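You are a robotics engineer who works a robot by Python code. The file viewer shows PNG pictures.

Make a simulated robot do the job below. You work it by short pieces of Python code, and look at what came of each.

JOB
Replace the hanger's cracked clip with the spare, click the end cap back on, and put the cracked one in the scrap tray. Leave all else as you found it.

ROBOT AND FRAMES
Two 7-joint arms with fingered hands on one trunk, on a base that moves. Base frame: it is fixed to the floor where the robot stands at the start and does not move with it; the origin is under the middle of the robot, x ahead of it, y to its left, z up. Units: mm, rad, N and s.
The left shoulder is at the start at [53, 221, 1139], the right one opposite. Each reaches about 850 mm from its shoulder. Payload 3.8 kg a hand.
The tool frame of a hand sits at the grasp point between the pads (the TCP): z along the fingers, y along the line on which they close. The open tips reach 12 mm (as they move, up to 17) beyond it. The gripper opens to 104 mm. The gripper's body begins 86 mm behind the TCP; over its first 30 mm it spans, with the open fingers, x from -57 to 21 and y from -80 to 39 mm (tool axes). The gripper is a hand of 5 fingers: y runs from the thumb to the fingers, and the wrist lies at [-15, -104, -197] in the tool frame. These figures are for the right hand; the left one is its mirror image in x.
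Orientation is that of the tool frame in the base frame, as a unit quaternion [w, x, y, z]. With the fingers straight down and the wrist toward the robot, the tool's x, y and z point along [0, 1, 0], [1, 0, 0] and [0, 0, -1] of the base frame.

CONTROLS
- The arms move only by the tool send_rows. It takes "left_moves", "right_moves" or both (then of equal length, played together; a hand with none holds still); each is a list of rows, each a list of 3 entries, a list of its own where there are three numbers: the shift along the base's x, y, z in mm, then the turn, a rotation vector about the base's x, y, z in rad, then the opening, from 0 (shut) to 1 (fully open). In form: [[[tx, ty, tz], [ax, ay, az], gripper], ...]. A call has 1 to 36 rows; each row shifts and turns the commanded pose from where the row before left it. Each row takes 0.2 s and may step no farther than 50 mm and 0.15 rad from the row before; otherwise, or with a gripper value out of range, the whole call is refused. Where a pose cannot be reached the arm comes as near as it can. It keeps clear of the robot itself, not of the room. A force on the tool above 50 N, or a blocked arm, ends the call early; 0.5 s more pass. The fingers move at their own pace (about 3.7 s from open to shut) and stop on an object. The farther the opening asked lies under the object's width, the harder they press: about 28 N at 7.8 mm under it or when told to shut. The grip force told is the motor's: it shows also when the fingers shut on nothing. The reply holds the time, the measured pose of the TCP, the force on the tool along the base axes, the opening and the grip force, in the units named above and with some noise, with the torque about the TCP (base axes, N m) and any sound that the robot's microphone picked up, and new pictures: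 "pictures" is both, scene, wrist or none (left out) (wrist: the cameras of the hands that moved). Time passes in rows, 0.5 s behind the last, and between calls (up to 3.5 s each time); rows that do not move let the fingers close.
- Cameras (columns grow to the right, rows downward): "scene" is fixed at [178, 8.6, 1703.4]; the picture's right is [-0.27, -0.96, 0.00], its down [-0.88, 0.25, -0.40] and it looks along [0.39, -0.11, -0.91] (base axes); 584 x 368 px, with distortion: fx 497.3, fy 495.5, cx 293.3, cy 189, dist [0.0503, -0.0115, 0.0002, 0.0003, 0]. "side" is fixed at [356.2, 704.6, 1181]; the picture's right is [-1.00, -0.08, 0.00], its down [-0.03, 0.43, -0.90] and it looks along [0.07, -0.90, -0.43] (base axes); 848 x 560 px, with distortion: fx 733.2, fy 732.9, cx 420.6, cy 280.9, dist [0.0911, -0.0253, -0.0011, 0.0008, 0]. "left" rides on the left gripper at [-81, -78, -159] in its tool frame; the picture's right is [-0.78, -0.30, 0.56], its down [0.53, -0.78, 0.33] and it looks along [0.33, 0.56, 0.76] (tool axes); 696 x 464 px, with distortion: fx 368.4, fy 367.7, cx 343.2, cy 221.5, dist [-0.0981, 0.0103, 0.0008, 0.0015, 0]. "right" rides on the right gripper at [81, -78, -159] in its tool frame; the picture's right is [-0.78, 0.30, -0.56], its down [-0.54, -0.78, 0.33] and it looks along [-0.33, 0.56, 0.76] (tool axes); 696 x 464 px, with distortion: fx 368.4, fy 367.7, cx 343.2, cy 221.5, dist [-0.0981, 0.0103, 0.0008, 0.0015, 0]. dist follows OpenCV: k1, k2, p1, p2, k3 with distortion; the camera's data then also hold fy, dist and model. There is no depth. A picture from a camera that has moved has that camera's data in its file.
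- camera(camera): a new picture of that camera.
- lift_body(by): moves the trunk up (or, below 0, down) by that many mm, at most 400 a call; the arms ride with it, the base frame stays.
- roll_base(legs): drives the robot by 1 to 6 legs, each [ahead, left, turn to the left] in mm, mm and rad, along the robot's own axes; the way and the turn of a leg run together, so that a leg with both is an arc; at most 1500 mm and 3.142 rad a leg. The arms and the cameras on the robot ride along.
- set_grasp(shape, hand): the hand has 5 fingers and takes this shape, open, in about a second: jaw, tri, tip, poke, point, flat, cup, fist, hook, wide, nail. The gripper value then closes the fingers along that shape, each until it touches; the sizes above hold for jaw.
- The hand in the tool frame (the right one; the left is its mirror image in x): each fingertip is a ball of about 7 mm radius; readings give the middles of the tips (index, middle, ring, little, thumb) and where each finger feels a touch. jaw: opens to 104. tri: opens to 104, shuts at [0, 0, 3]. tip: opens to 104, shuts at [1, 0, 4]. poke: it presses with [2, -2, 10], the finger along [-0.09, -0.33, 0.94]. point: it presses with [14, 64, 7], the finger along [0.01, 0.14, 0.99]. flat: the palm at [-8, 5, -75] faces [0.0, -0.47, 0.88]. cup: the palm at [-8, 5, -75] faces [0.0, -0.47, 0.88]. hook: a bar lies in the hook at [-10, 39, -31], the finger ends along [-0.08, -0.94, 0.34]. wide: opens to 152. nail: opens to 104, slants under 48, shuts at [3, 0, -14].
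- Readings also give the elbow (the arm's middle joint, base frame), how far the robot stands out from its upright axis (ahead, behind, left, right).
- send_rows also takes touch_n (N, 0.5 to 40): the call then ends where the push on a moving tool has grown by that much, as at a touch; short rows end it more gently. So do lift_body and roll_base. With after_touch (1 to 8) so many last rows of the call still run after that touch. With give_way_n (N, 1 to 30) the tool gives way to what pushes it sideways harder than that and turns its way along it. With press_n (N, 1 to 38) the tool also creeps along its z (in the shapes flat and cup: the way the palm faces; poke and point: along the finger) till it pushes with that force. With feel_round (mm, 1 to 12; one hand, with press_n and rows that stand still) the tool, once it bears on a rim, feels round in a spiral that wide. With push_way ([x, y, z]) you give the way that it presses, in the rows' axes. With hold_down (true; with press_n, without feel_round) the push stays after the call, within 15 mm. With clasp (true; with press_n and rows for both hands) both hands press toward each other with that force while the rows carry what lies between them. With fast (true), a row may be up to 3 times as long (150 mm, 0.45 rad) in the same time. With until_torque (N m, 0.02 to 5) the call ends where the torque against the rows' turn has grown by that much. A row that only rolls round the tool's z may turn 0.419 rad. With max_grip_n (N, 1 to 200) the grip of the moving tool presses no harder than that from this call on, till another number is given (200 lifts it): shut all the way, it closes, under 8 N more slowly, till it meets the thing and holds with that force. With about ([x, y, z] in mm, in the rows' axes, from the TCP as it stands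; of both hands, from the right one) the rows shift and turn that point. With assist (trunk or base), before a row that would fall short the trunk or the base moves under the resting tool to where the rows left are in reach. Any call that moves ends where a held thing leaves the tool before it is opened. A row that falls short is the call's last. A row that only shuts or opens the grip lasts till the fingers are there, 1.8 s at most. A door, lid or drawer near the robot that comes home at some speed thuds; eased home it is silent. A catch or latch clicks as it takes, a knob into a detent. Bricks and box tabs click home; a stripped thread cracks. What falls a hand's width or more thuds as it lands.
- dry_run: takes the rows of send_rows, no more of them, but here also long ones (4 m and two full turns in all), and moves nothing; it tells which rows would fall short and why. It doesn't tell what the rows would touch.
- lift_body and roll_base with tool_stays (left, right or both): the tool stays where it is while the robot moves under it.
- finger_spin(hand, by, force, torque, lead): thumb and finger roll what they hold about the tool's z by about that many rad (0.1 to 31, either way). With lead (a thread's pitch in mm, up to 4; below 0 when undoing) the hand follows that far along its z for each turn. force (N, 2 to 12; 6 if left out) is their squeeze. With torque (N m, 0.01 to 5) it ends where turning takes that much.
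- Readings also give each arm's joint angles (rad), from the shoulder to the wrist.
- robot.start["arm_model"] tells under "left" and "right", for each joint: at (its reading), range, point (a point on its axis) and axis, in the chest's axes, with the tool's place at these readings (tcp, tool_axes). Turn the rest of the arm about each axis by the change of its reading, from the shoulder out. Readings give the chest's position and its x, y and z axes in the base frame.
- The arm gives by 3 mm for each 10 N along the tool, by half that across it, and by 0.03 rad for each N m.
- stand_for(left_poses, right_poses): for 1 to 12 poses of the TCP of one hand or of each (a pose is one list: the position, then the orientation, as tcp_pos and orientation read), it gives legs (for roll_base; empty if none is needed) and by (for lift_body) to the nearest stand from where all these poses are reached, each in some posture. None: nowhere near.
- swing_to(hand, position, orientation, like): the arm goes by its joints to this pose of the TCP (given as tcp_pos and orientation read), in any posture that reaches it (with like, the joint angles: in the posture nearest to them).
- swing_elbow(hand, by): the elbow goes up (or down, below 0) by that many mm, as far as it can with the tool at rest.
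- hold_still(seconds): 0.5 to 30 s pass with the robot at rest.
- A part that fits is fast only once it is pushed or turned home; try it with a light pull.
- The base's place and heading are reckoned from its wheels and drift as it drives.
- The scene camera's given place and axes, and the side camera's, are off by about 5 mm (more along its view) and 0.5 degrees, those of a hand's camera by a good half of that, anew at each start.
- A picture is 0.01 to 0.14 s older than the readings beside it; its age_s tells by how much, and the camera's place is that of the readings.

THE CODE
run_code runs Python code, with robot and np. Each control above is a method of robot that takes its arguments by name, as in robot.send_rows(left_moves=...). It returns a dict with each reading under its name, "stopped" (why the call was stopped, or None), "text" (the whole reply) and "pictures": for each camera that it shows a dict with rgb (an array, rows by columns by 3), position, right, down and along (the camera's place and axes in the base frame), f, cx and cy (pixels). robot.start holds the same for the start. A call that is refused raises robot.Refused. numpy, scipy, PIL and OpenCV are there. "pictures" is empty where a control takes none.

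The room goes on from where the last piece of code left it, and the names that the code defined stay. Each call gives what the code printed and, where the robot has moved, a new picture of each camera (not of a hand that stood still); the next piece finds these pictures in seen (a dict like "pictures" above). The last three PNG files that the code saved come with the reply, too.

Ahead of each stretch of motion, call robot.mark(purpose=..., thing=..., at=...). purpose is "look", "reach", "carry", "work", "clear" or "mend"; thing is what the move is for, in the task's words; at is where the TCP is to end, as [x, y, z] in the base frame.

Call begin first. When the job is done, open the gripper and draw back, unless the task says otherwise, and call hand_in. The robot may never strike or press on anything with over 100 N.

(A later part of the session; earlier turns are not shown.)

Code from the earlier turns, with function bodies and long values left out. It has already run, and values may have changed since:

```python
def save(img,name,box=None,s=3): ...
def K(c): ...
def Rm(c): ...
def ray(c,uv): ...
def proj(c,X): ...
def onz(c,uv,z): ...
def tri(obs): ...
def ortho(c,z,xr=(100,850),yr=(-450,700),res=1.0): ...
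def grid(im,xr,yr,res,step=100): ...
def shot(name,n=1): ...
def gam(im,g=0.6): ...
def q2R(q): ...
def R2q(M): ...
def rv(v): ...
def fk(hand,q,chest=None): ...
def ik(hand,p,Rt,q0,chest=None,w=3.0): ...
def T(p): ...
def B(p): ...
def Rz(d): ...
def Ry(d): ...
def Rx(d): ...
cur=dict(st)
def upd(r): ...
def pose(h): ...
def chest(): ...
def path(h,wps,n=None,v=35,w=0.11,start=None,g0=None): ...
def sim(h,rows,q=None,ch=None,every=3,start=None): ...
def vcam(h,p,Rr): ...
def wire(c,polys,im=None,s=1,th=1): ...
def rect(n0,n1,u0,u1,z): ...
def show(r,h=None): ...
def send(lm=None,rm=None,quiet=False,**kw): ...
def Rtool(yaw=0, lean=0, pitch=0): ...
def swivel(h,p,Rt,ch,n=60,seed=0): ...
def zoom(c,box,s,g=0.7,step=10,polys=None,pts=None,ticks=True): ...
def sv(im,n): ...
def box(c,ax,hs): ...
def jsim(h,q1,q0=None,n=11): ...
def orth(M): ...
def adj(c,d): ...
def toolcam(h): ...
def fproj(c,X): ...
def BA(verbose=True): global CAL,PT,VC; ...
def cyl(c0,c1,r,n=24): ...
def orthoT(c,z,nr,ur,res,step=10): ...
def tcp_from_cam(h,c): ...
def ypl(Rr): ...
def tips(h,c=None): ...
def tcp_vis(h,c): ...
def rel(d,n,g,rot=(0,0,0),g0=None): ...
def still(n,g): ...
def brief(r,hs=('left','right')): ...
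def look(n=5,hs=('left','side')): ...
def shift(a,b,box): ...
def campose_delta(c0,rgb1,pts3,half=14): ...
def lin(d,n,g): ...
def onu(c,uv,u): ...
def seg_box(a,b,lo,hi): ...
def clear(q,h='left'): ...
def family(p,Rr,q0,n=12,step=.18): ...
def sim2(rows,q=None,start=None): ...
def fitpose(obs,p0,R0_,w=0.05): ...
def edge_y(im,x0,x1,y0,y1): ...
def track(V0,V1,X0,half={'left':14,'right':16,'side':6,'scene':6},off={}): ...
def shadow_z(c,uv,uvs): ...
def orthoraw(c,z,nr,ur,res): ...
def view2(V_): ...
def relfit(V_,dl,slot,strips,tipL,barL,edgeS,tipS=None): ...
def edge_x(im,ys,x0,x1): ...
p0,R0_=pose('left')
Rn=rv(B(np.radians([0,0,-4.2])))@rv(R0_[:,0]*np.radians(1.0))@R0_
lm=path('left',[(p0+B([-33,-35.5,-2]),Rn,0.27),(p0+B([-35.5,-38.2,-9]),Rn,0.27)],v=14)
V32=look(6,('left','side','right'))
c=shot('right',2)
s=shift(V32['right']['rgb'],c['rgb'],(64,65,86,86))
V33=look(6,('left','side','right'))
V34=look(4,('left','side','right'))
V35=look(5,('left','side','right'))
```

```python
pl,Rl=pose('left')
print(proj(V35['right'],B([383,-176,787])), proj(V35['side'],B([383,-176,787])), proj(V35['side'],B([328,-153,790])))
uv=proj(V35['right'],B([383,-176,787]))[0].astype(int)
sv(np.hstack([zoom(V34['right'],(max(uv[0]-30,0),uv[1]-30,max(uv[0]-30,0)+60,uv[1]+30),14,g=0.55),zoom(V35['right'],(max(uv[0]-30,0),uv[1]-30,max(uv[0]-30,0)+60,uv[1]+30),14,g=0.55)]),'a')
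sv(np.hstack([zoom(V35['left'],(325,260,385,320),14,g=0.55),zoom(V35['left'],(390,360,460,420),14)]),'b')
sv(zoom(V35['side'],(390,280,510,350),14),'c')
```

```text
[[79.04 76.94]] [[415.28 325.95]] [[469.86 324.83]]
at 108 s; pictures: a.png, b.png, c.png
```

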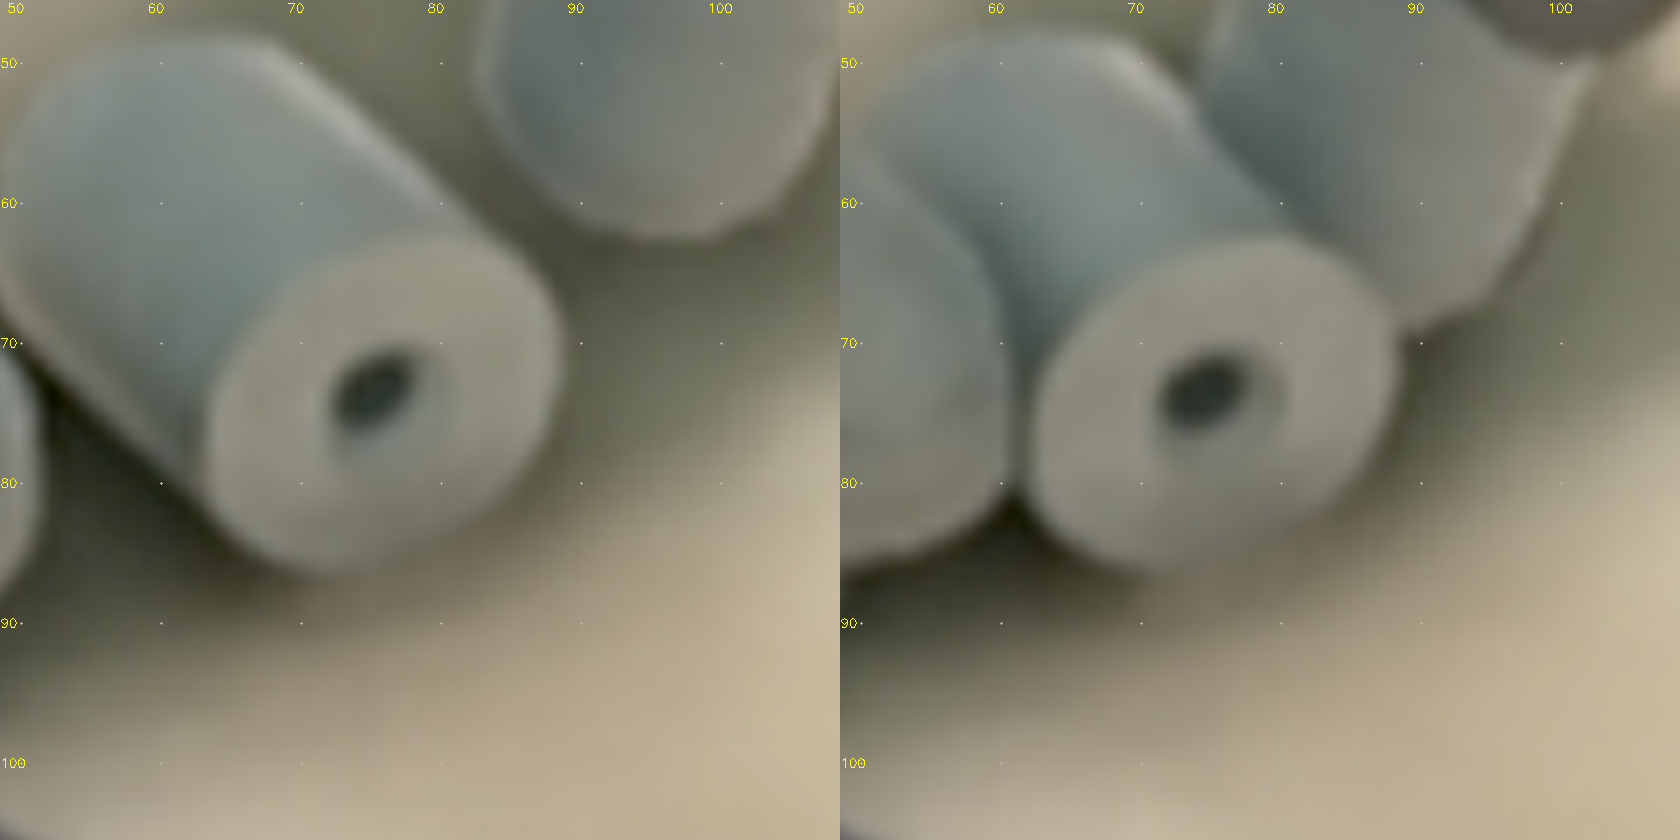

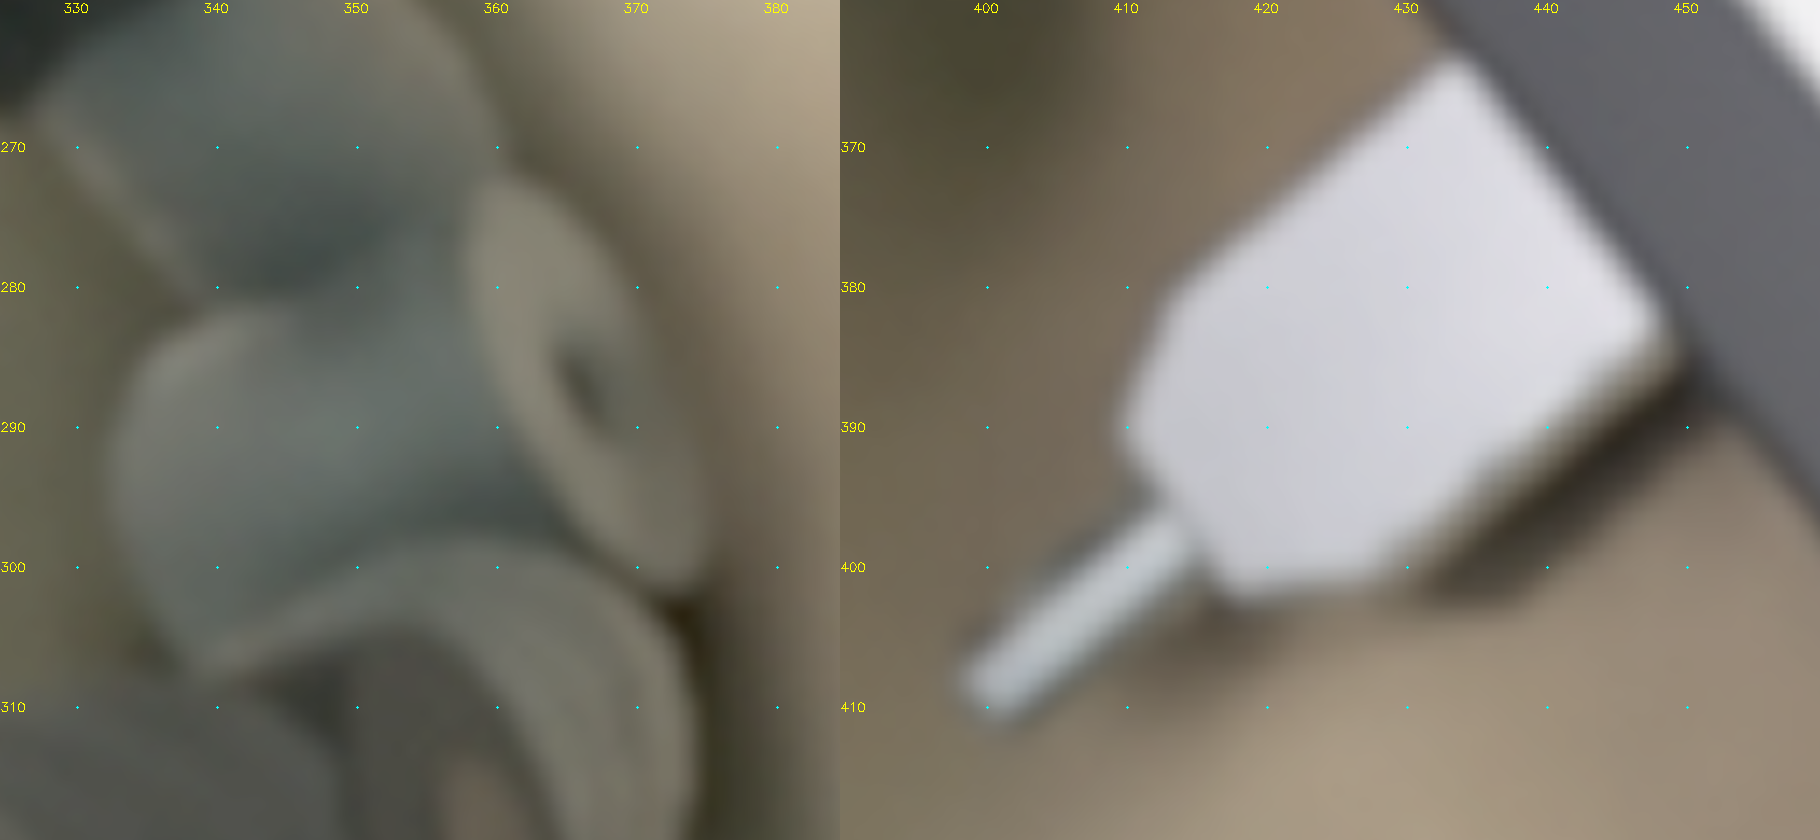

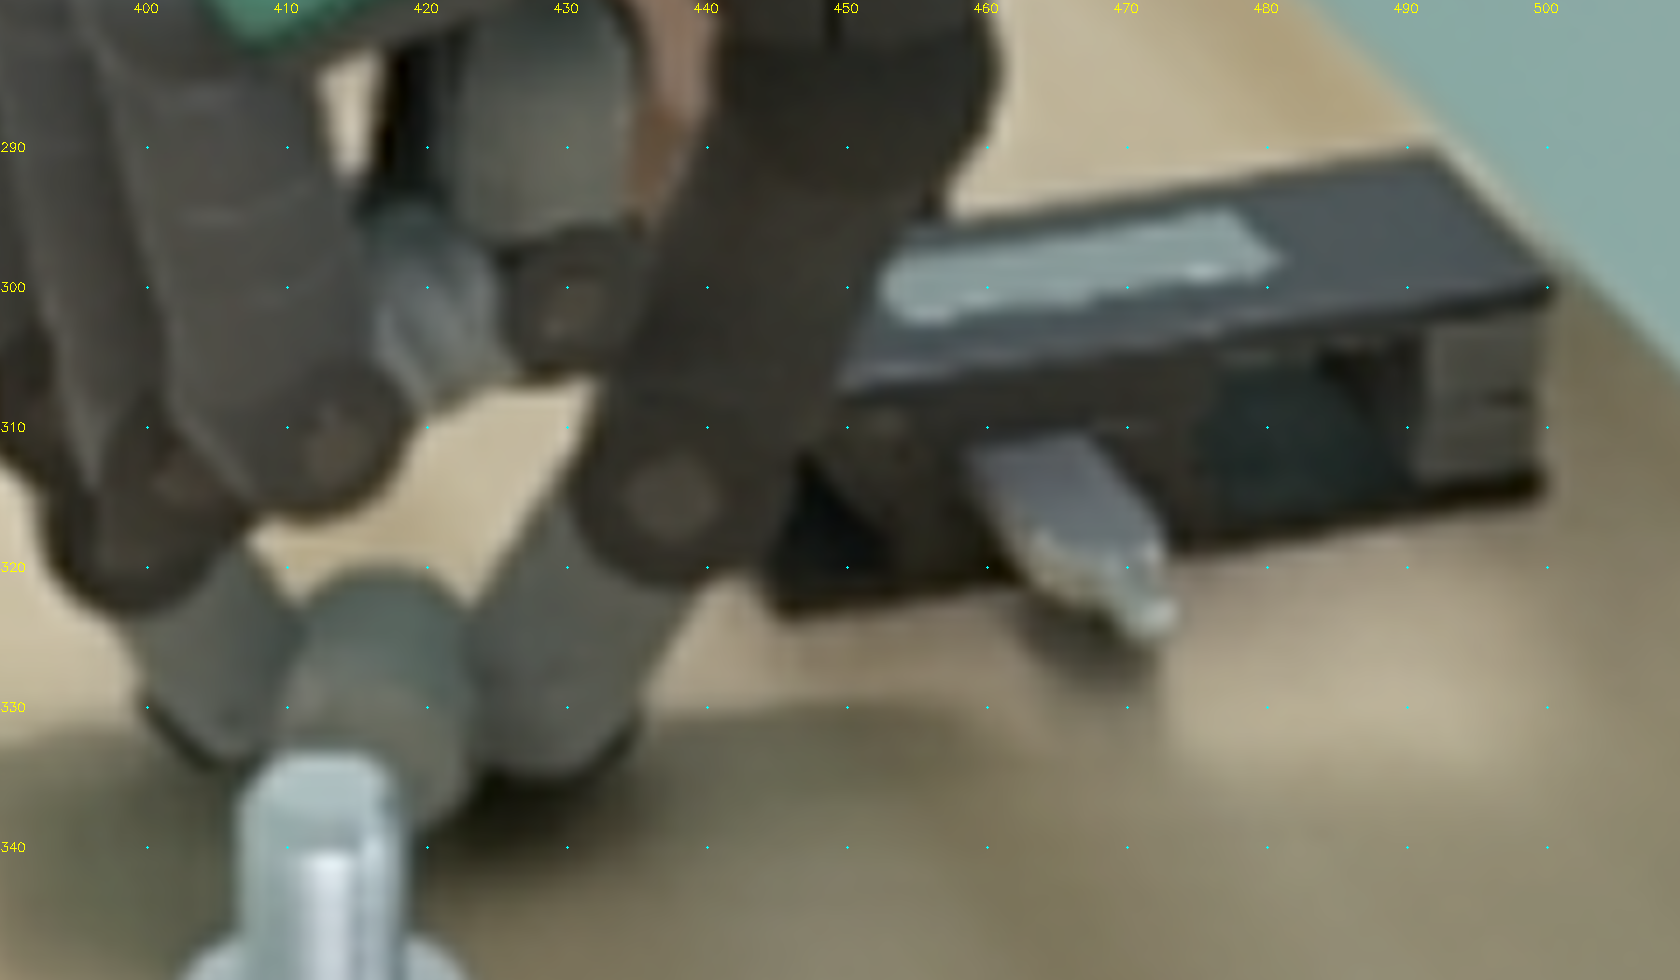

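```python
L,S,Rc=V35['left'],V35['side'],V35['right']
print('mouth', T(tri([(L,(366.6,287.0)),(Rc,(75.6,74.4))])[0]), tri([(L,(366.6,287.0)),(Rc,(75.6,74.4))])[1])
print('mouth L/S', T(tri([(L,(366.6,287.0)),(S,(417.0,326.3))])[0]), tri([(L,(366.6,287.0)),(S,(417.0,326.3))])[1])
for z in (786,787,788): print(z,'mouth on z',T(onz(L,(366.6,287.0),z)))
print('stud tip',T(tri([(L,(399.6,409.4)),(S,(471.9,323.6))])[0]),tri([(L,(399.6,409.4)),(S,(471.9,323.6))])[1])
for z in (789,790,791): print(z,'tip',T(onz(L,(399.6,409.4),z)),'base',T(onz(L,(413.7,397.3),z)))
print(T(tcp_vis('left',L)[0]),ypl(tcp_vis('left',L)[1]))
sv(orthoT(L,791.5,(300,350),(-250,-140),0.07,5),'a')
sv(orthoT(L,787,(360,405),(-195,-145),0.06,5),'b')
```

```text
mouth [ 378.92 -177.13  791.79] [0.7, 0.7]
mouth L/S [ 381.27 -175.7   786.47] [0.2, 0.2]
786 mouth on z [ 381.72 -175.65  786.  ]
787 mouth on z [ 381.1  -175.89  787.  ]
788 mouth on z [ 380.48 -176.12  788.  ]
stud tip [ 324.37 -154.47  790.01] [0.5, 0.5]
789 tip [ 324.17 -153.87  789.  ] base [ 323.91 -162.3   789.  ]
790 tip [ 323.89 -154.24  790.  ] base [ 323.64 -162.62  790.  ]
791 tip [ 323.62 -154.62  791.  ] base [ 323.37 -162.95  791.  ]
[ 383.88 -168.24  793.54] [-17.73   2.07   2.97]
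at 108 s; pictures: a.png, b.png
```

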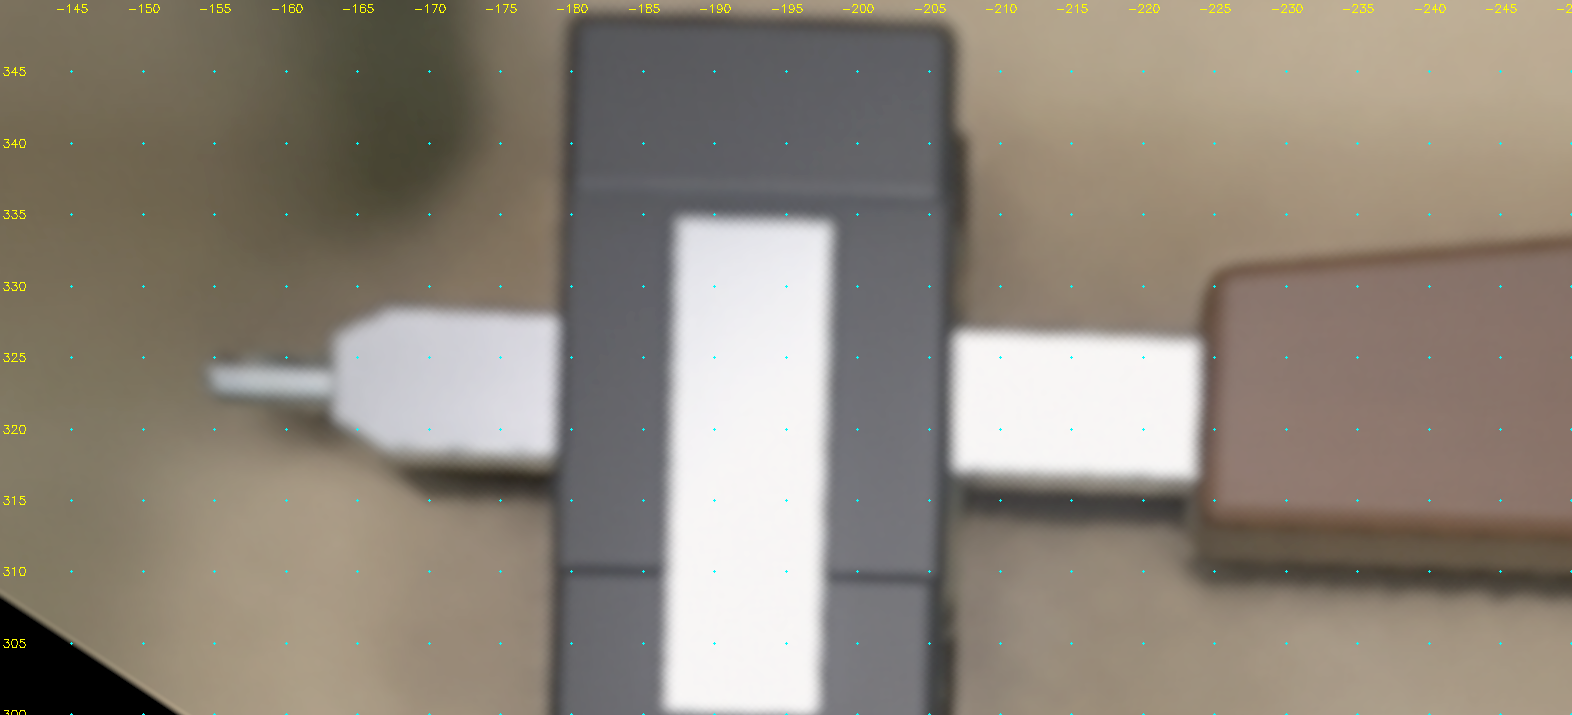

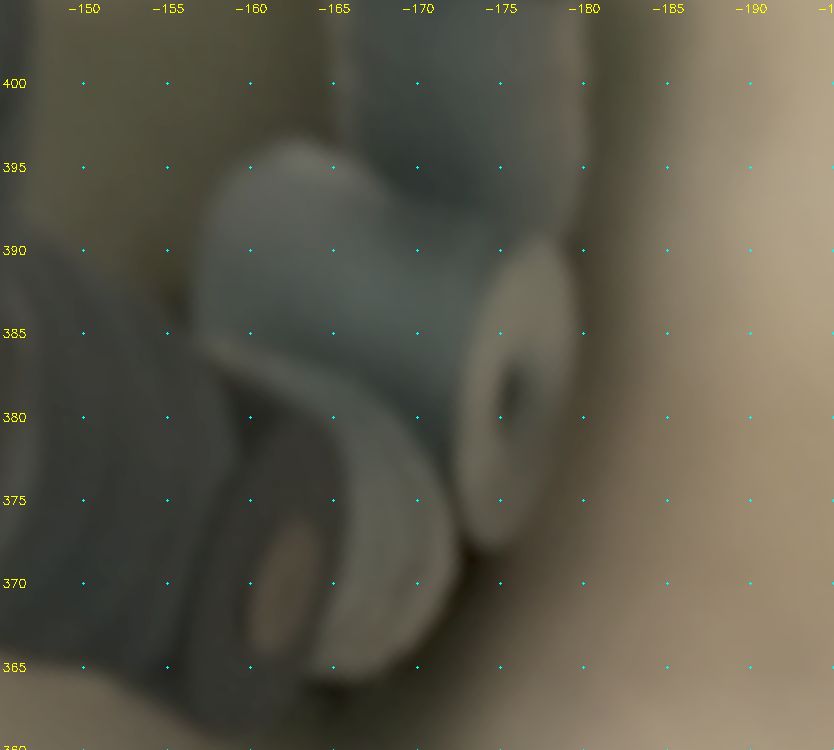

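```python
def capmodel(m,yaw,tilt=0):
    a=np.array([-np.sin(np.radians(yaw))*np.cos(np.radians(tilt)),np.cos(np.radians(yaw))*np.cos(np.radians(tilt)),np.sin(np.radians(tilt))])
    m=np.array(m,float)
    return cyl(B(m),B(m+a*15.5),8.1)+cyl(B(m),B(m+a*1.5),3.2)[:1]+cyl(B(m),B(m+a*17.3),6.6)[1:]
ims=[]
for yw in (-15,-18,-21):
    m=T(onz(L,(366.6,287.0),786.7))
    o,d=ray(Rc,(75.6,74.6));mm=T(o+d*np.dot(B(m)-o,d))
    ims.append(np.vstack([zoom(L,(325,262,385,316),10,g=.55,polys=capmodel(m,yw)),zoom(Rc,(40,40,100,94),10,g=.55,polys=capmodel(mm,yw))]))
sv(np.hstack(ims),'a')
```

```text
Traceback (most recent call last):
  File "code82", line 10, in <module>
    ims.append(np.vstack([zoom(L,(325,262,385,316),10,g=.55,polys=capmodel(m,yw)),zoom(Rc,(40,40,100,94),10,g=.55,polys=capmodel(mm,yw))]))
                          ~~~~^^^^^^^^^^^^^^^^^^^^^^^^^^^^^^^^^^^^^^^^^^^^^^^^^^^
  File "code17", line 6, in zoom
    if polys: im=wire(c,polys,im,s)
                 ~~~~^^^^^^^^^^^^^^
  File "code9", line 10, in wire
    for poly,col in polys:
        ^^^^^^^^
ValueError: too many values to unpack (expected 2)
at 108 s; pictures: none, as the robot has not moved
```

```python
ims=[]
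for yw in (-15,-18,-21):
    m=T(onz(L,(366.6,287.0),786.7))
    o,d=ray(Rc,(75.6,74.6));mm=T(o+d*np.dot(B(m)-o,d))
    ims.append(np.vstack([zoom(L,(325,262,385,316),10,g=.55,polys=[(p,(255,0,0)) for p in capmodel(m,yw)]),zoom(Rc,(40,40,100,94),10,g=.55,polys=[(p,(255,0,0)) for p in capmodel(mm,yw)])]))
sv(np.hstack(ims),'a')
```

```text
at 108 s; pictures: a.png
```

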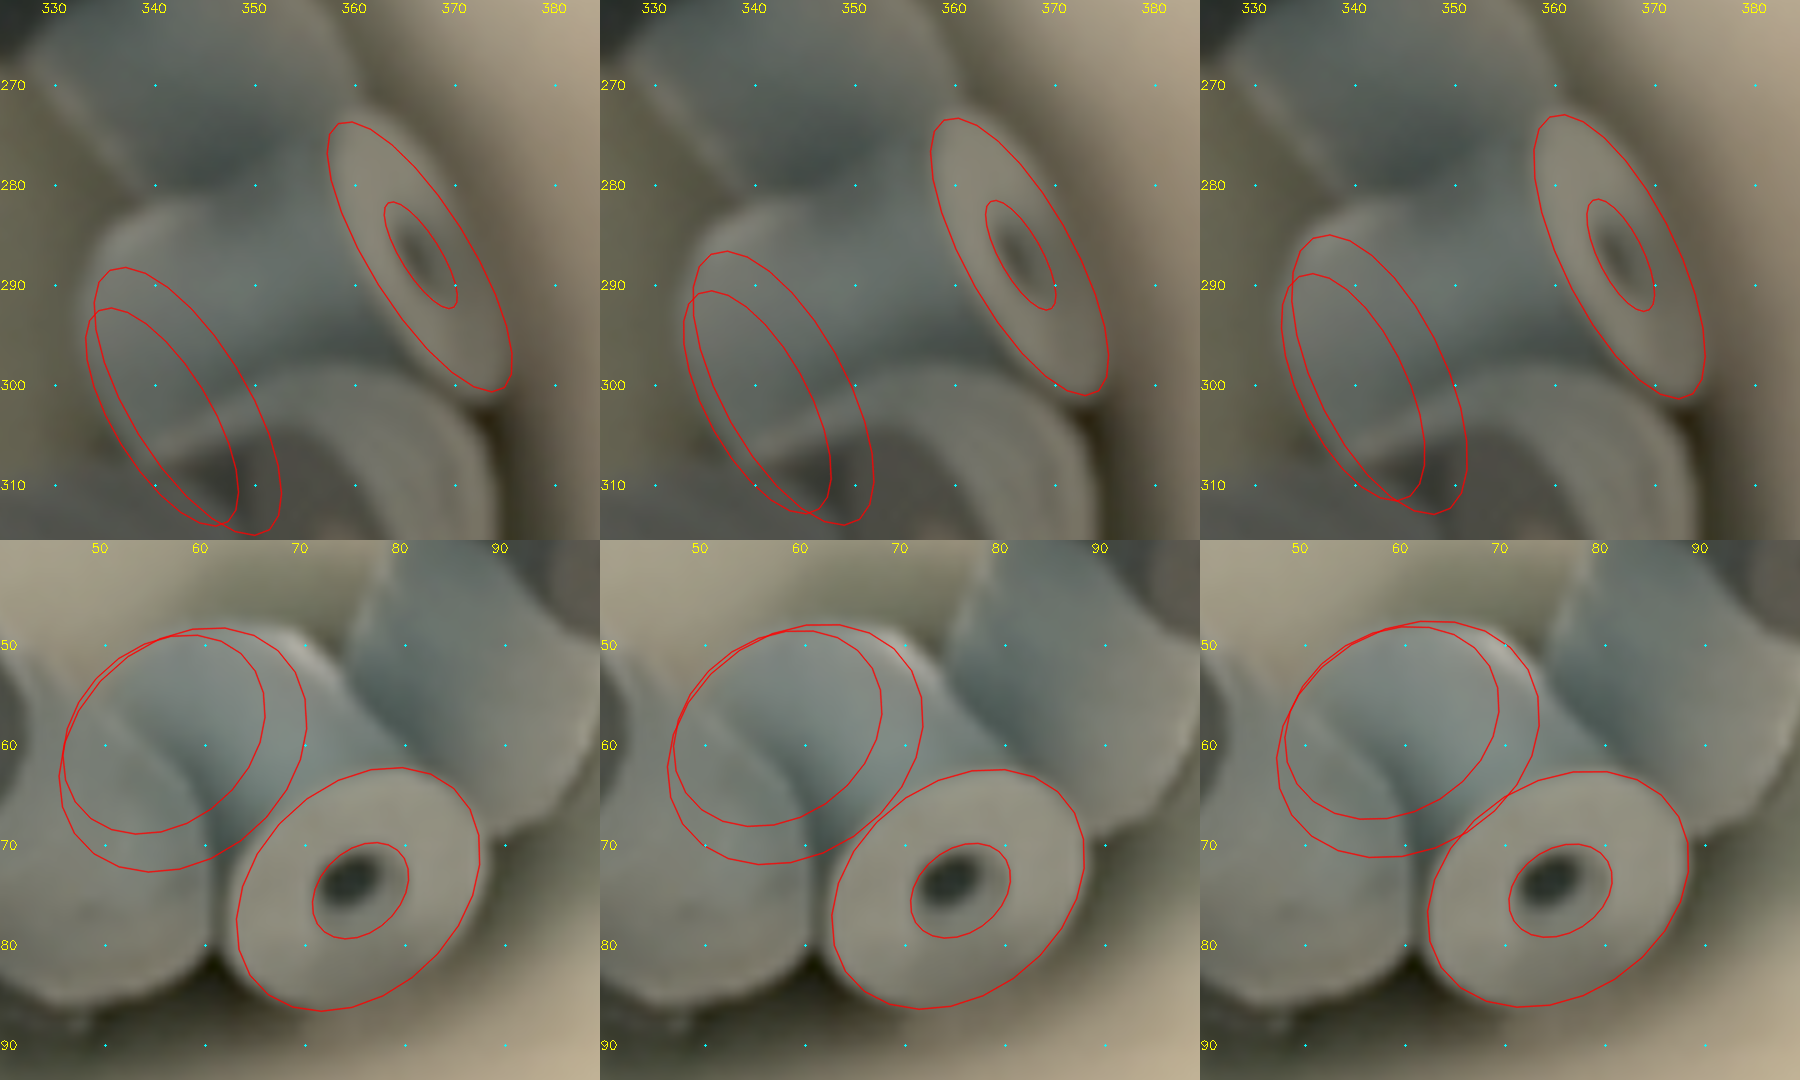

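```python
pl,Rl=pose('left')
mouth=onz(L,(366.6,287.0),786.7)
dR=Rz(19.5)
Rn=dR@Rl
tgt_m=B([324.3,-149.3,790.2])
pt=tgt_m+dR@(pl-mouth)
print(T(pt),ypl(Rn))
robot.mark(purpose='carry',thing='end cap',at=[float(x) for x in pt])
rows=path('left',[(pl+B([-1,3,8]),Rz(2)@Rl,0),(B([360,-143,806]),Rz(11)@Rl,0),(pt+B([6,4,3]),Rz(18.5)@Rl,0),(pt,Rn,0)],v=16,n=9)
rows+=still(1,0.0)
print(np.round([T(np.array(x[0])) for x in rows],1))
r=brief(send(lm=rows,quiet=True))
V36=look(5,('left','side','right'))
sv(np.hstack([zoom(V36['left'],(325,240,425,320),10,g=.6),zoom(V36['side'],(440,290,510,340),16)])[:, :1990],'a')
```

```text
[ 323.96 -141.23  796.2 ] [1.81 1.97 2.96]
[[ -0.2   1.2   4.3]
 [ -1.6   3.2   4.6]
 [ -6.5   8.3   2.8]
 [ -9.7   9.    1.5]
 [-10.2   5.4  -0. ]
 [-11.7   3.2  -2.2]
 [-11.    1.   -3.3]
 [ -5.9  -1.8  -2.5]
 [ -2.9  -2.5  -1.6]
 [  0.    0.    0. ]]
stopped: None t 111.0
left T [ 324.88 -141.06  797.5 ] ypl [1.59 1.88 3.06] F [0.8  0.29 0.  ] M [ 0.01 -0.03  0.  ] open 12.1 grip 12.3 elb [176. 204. 979.]
right T [ 321.25 -359.31  793.9 ] ypl [ -1.28 -13.24   2.17] F [0.03 0.54 2.8 ] M [-0.07 -0.03  0.02] open 17.4 grip 28.4 elb [-114. -360. 1017.]
   left_touch : [[-1.0, 5.9, 4.5], None, None, None, [0.8, -8.1, 2.7]]
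   right_touch : [[5.8, 12.8, 2.7], [-10.1, 10.3, 3.2], [-28.9, 9.8, 2.7], [-42.2, 7.0, -12.5], [-1.5, -14.5, 2.7]]
at 111 s; pictures: scene, left, side, a.png
```

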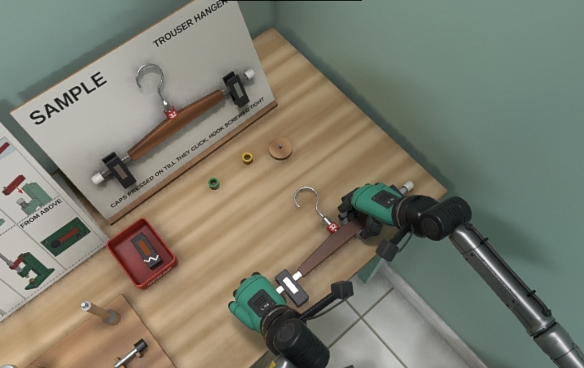

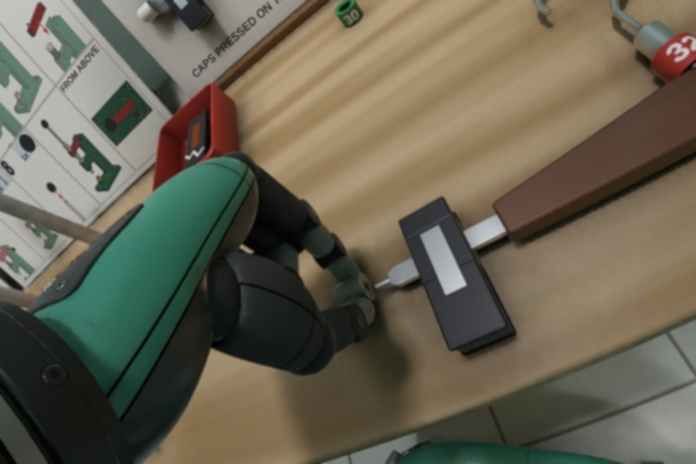

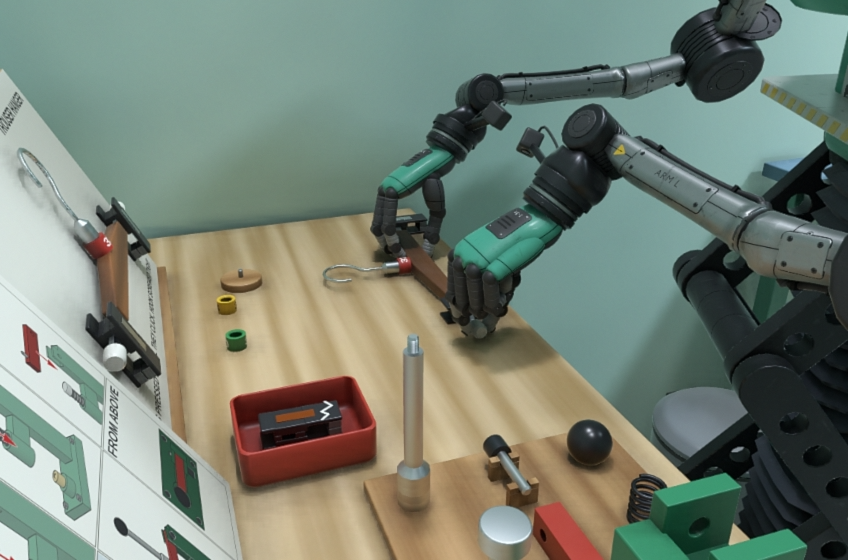

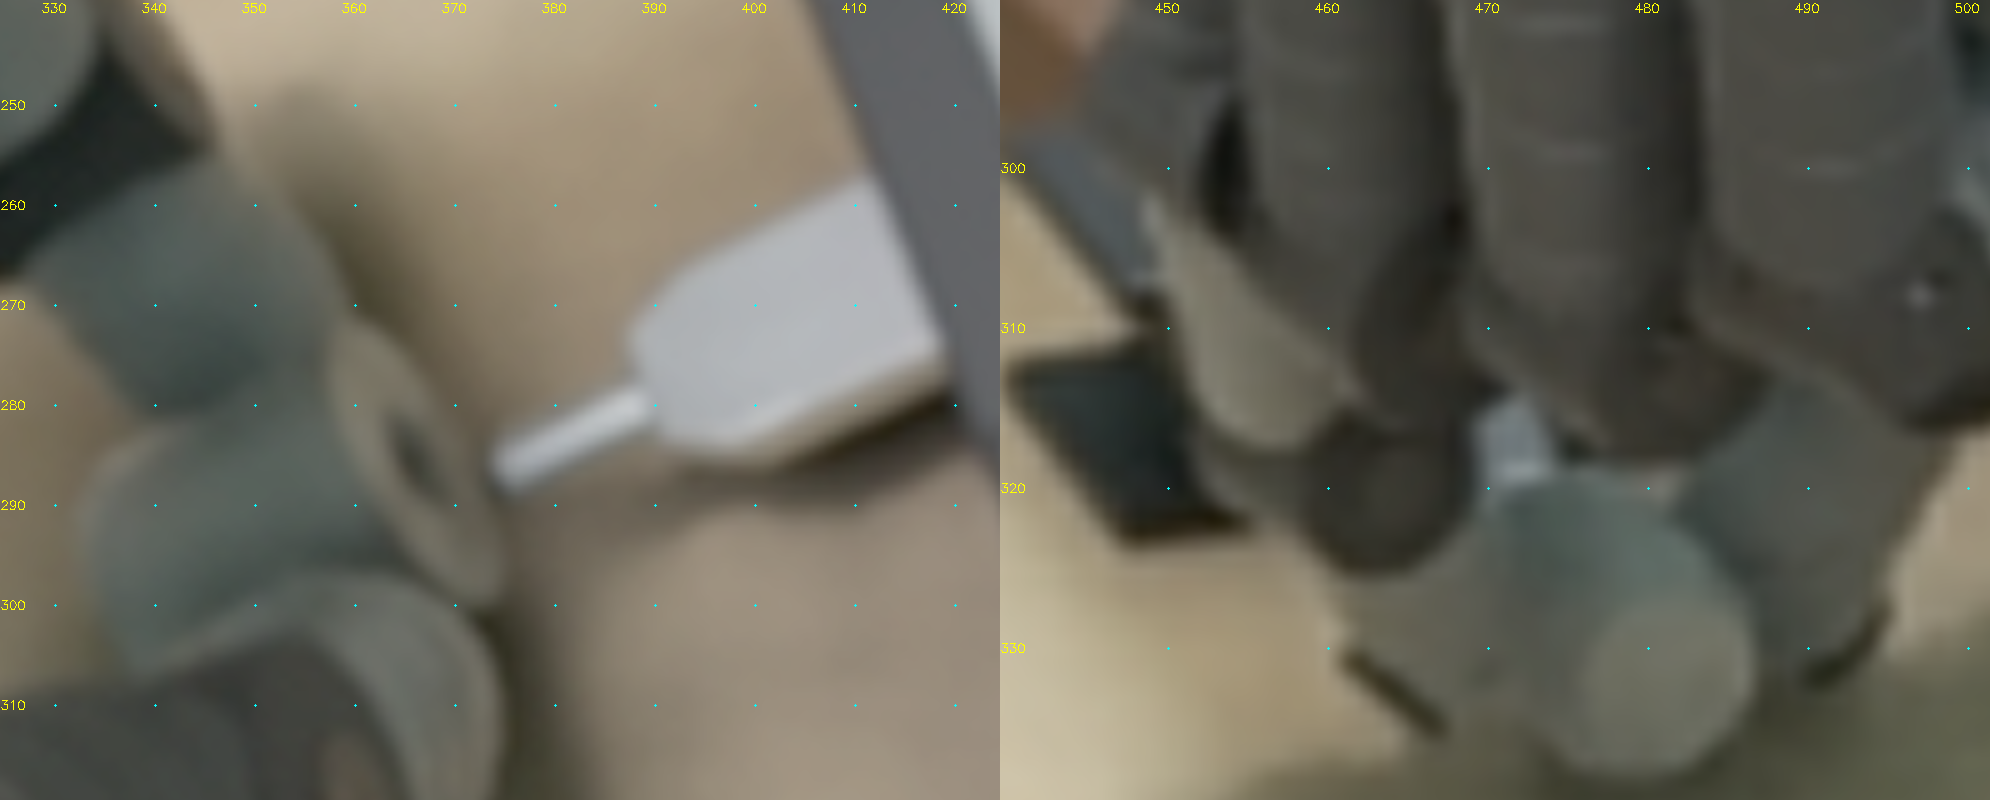

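```python
L,S,Rc=V36['left'],V36['side'],V36['right']
print('shift R',shift(V35['right']['rgb'],Rc['rgb'],(60,150,125,205)))
for z in (789,790,791): print(z,'tip',T(onz(L,(374.6,286.6),z)),'base',T(onz(L,(388.6,279.8),z)),'mouth',T(onz(L,(366.2,285.7),z)))
pv,Rv=tcp_vis('left',L);pv0,Rv0=tcp_vis('left',V35['left'])
m_t=Rv0.T@(mouth-pv0);m_now=pv+Rv@m_t
print('tcp vis',T(pv),ypl(Rv),'mouth pred',T(m_now),proj(L,m_now),proj(S,m_now),proj(Rc,m_now))
m=T(onz(L,(366.2,285.7),T(m_now)[2]))
sv(np.hstack([zoom(L,(325,250,405,316),12,g=.55,polys=[(p,(255,0,0)) for p in capmodel(m,-1.7)]),zoom(S,(458,310,502,343),24,g=.55,polys=[(p,(255,0,0)) for p in capmodel(m,-1.7)])])[:,:1990],'a')
sv(zoom(Rc,(0,60,160,230),6),'b')
```

```text
shift R [-2.09  1.64  0.97]
789 tip [ 321.86 -152.97  789.  ] base [ 321.56 -161.53  789.  ] mouth [ 324.62 -148.57  789.  ]
790 tip [ 321.36 -153.37  790.  ] base [ 321.07 -161.88  790.  ] mouth [ 324.1 -149.   790. ]
791 tip [ 320.86 -153.77  791.  ] base [ 320.57 -162.23  791.  ] mouth [ 323.59 -149.43  791.  ]
tcp vis [ 322.87 -141.3   797.59] [1.61 2.   3.08] mouth pred [ 322.95 -149.31  790.74] [[366.6 287. ]] [[475.51 325.02]] [[-43.83 116.94]]
at 111 s; pictures: a.png, b.png
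```

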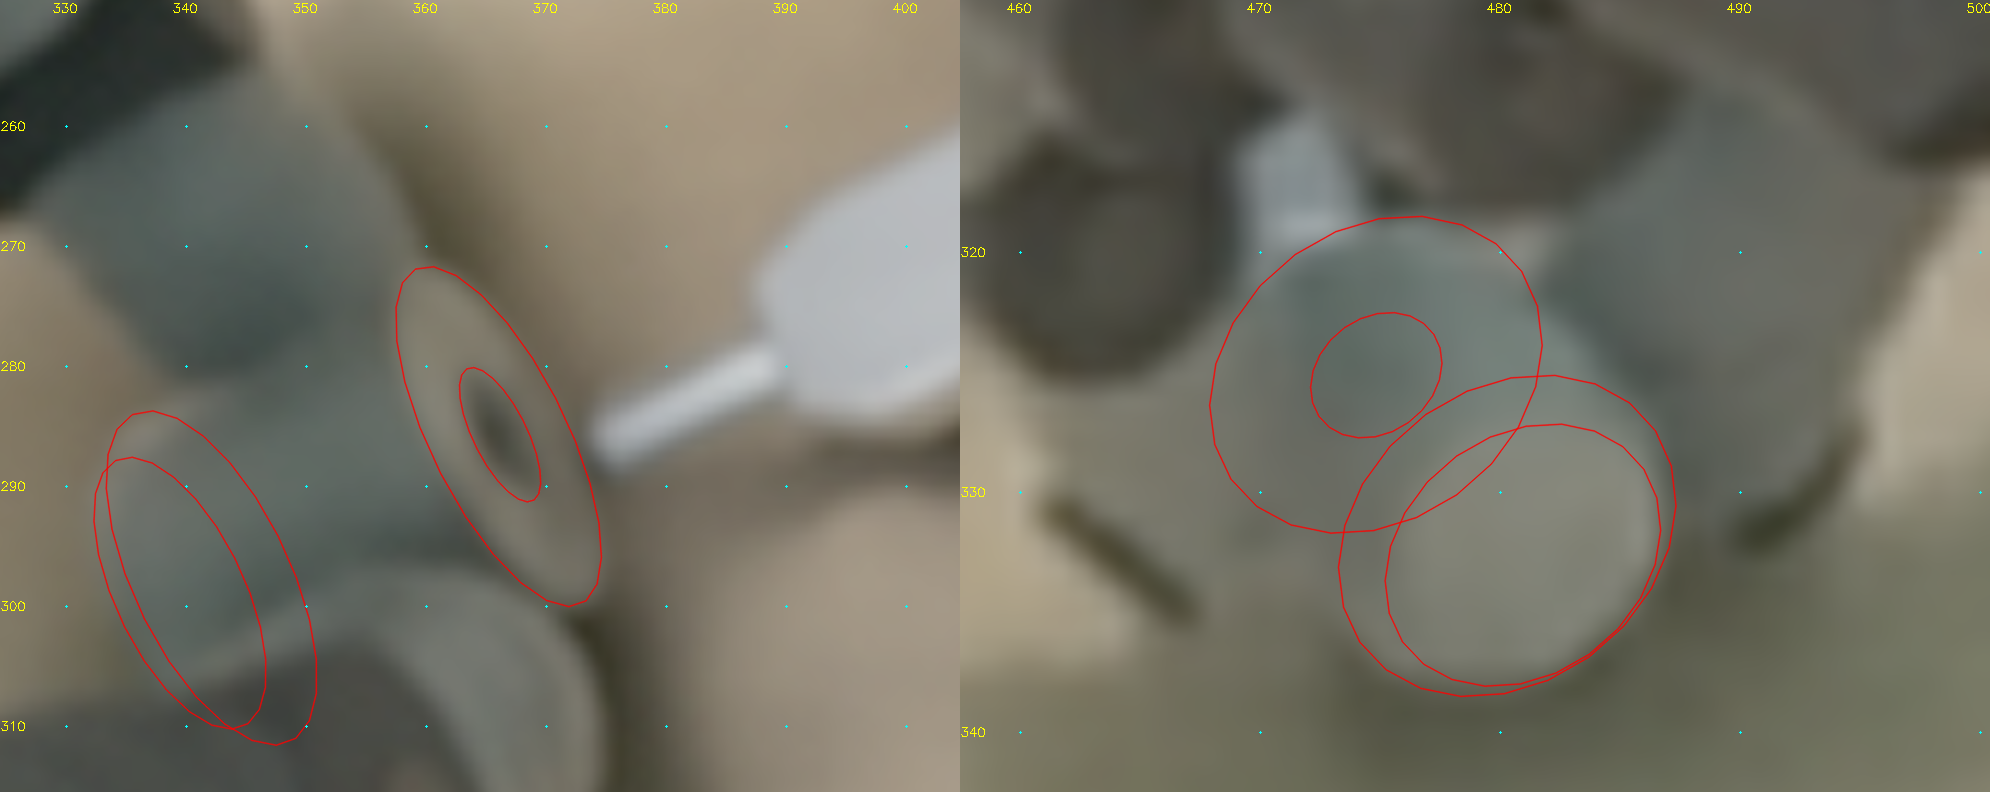

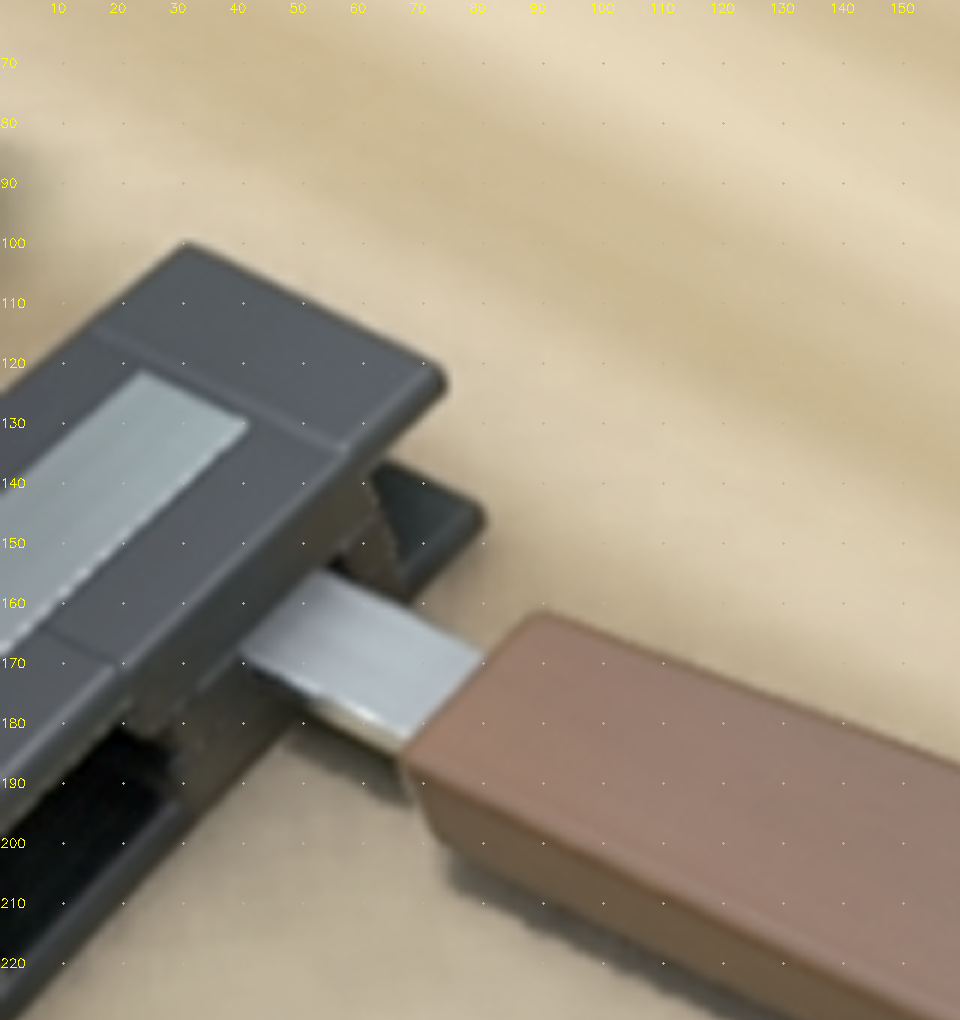

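```python
Vc=look(3,('left','right'))
s1=shift(V36['left']['rgb'],Vc['left']['rgb'],(378,250,430,295));s2=shift(V36['right']['rgb'],Vc['right']['rgb'],(60,150,125,205))
print(s1,s2)
tipn=T(onz(V36['left'],np.array([374.6,286.6])+s1[:2],790));print(tipn)
dn=tipn[0]+0.1-323.7
if np.hypot(*s1[:2])<3:
    robot.mark(purpose='work',thing='end cap',at=[float(x) for x in pose('left')[0]+B([dn-.4,-12.6,-0.6])])
    rows=[[B([dn,-1.2,-0.6]).tolist(),[0,0,0],0.0],[B([-0.05,-2,0]).tolist(),[0,0,0],0.0],[B([-0.05,-2.6,0]).tolist(),[0,0,0],0.0],[B([-0.05,-2.4,0]).tolist(),[0,0,0],0.0]]
    r=brief(send(lm=rows,touch_n=3,quiet=True))
    V37=look(5,('left','side','right'))
    sv(np.hstack([zoom(V37['left'],(325,240,425,320),10,g=.6),zoom(V37['side'],(440,290,510,340),16)])[:, :1990],'a')
```

```text
[-0.  0.  1.] [0.01 0.   1.  ]
[ 321.36 -153.37  790.  ]
stopped: stopped in row 4 (left hand): the force on the tool changed by as much as was asked; the commanded pose now lies on the row's line, as far along as the tool got t 112.6
left T [ 322.36 -146.29  795.9 ] ypl [1.59 1.88 3.06] F [1.24 1.74 0.9 ] M [ 0.    0.01 -0.02] open 12.1 grip 12.5 elb [175. 201. 980.]
right T [ 321.41 -360.16  793.6 ] ypl [ -1.15 -13.11   1.99] F [ 0.78 -0.69  1.2 ] M [-0.   -0.03  0.03] open 17.6 grip 28.5 elb [-111. -363. 1019.]
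   left_touch : [[0.7, 6.9, 4.6], None, None, None, [0.6, -7.8, 2.1]]
   right_touch : [[6.0, 12.7, 4.1], [-10.9, 11.3, 2.7], [-29.6, 9.9, 2.1], None, [-0.5, -14.8, 2.7]]
   stopped in row 4 (left hand) : the force on the tool changed by as much as was asked; the commanded pose now lies on the row's line, as far along as the tool got
at 113 s; pictures: scene, left, side, a.png
```

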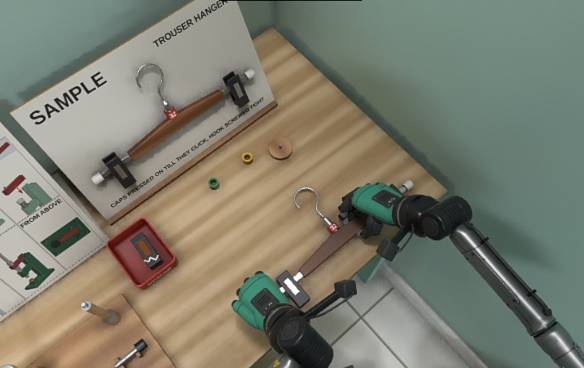

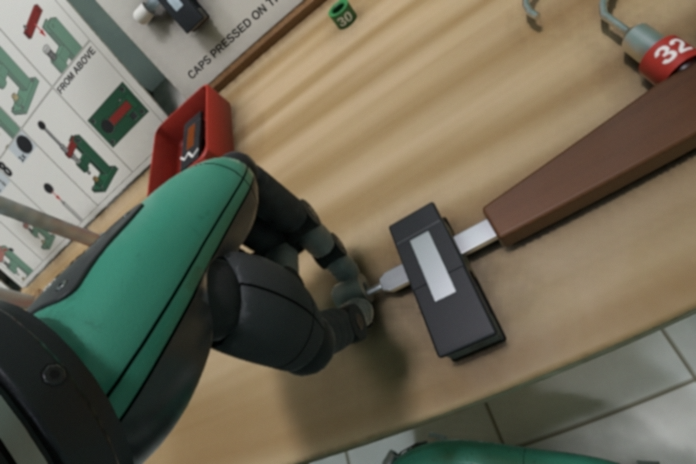

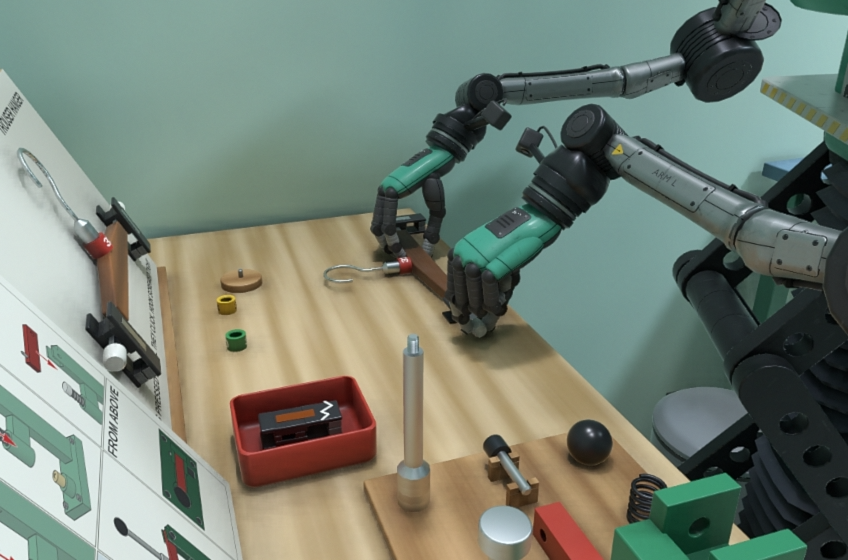

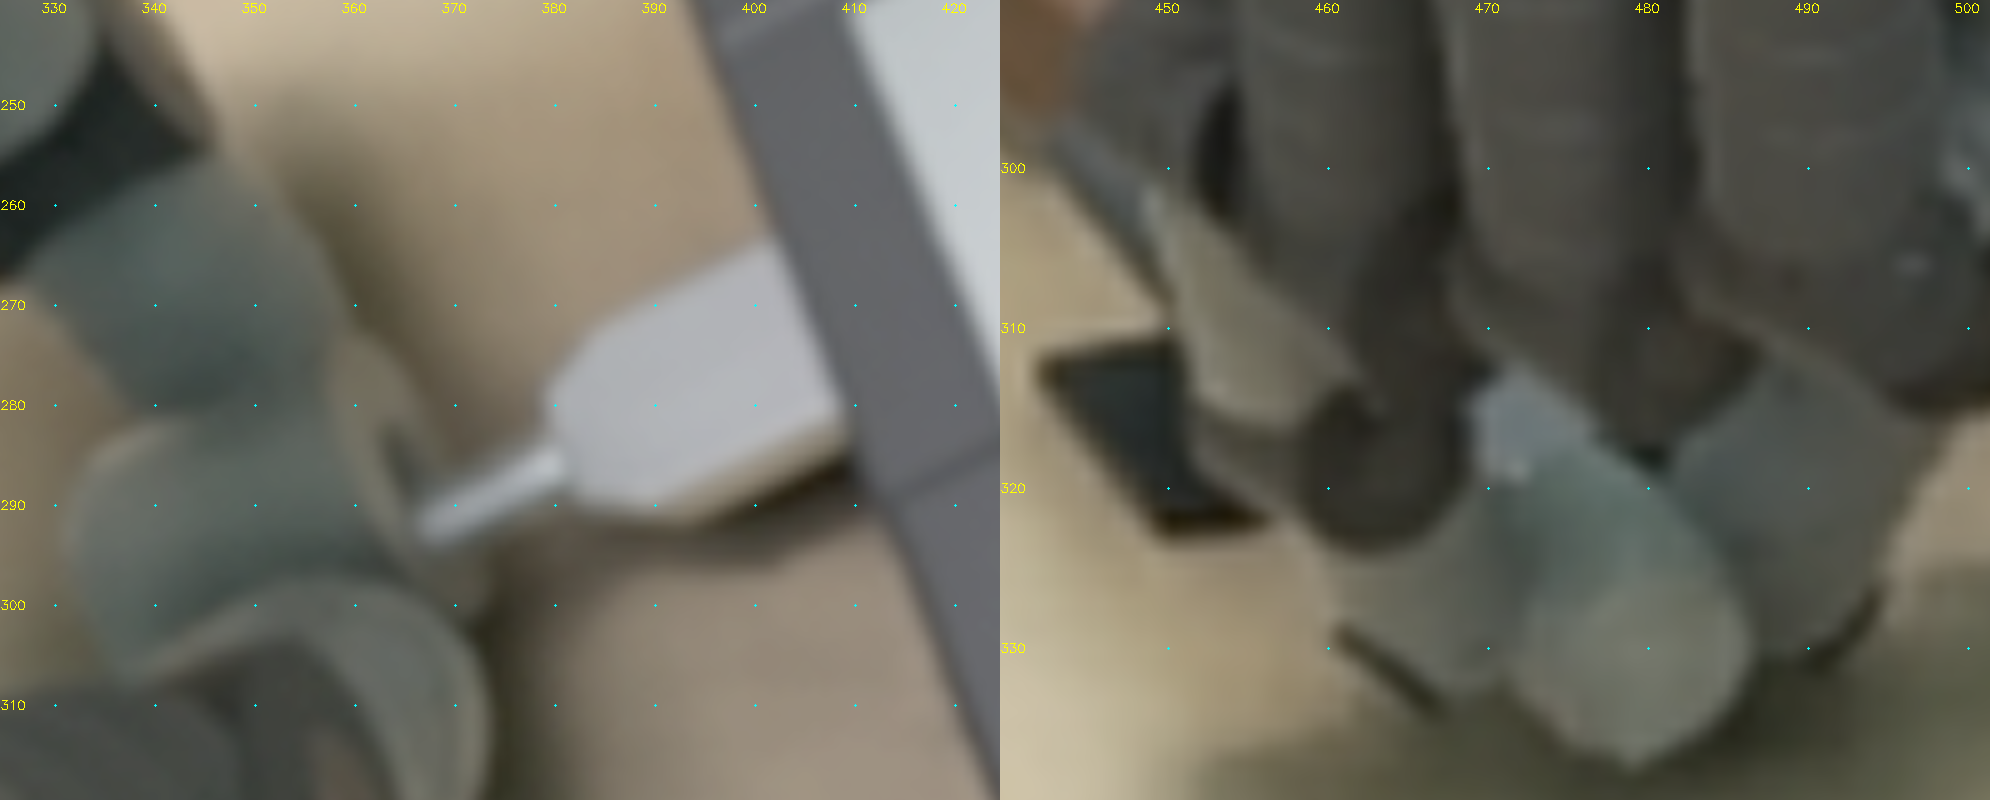

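```python
V37=look(8,('left','side','right'))
L,S,Rc=V37['left'],V37['side'],V37['right']
print('shift R',shift(V36['right']['rgb'],Rc['rgb'],(60,150,125,205)))
pv,Rv=tcp_vis('left',L);print(T(pv),ypl(Rv))
sv(np.hstack([zoom(V36['left'],(326,262,396,312),14,g=.5),zoom(L,(326,262,396,312),14,g=.5)]),'a')
sv(np.hstack([zoom(V36['side'],(458,308,498,342),24,g=.55),zoom(S,(458,308,498,342),24,g=.55)]),'b')
```

```text
shift R [-3.15  2.67  0.99]
[ 321.56 -147.05  796.66] [1.64 1.97 3.03]
at 113 s; pictures: a.png, b.png
```

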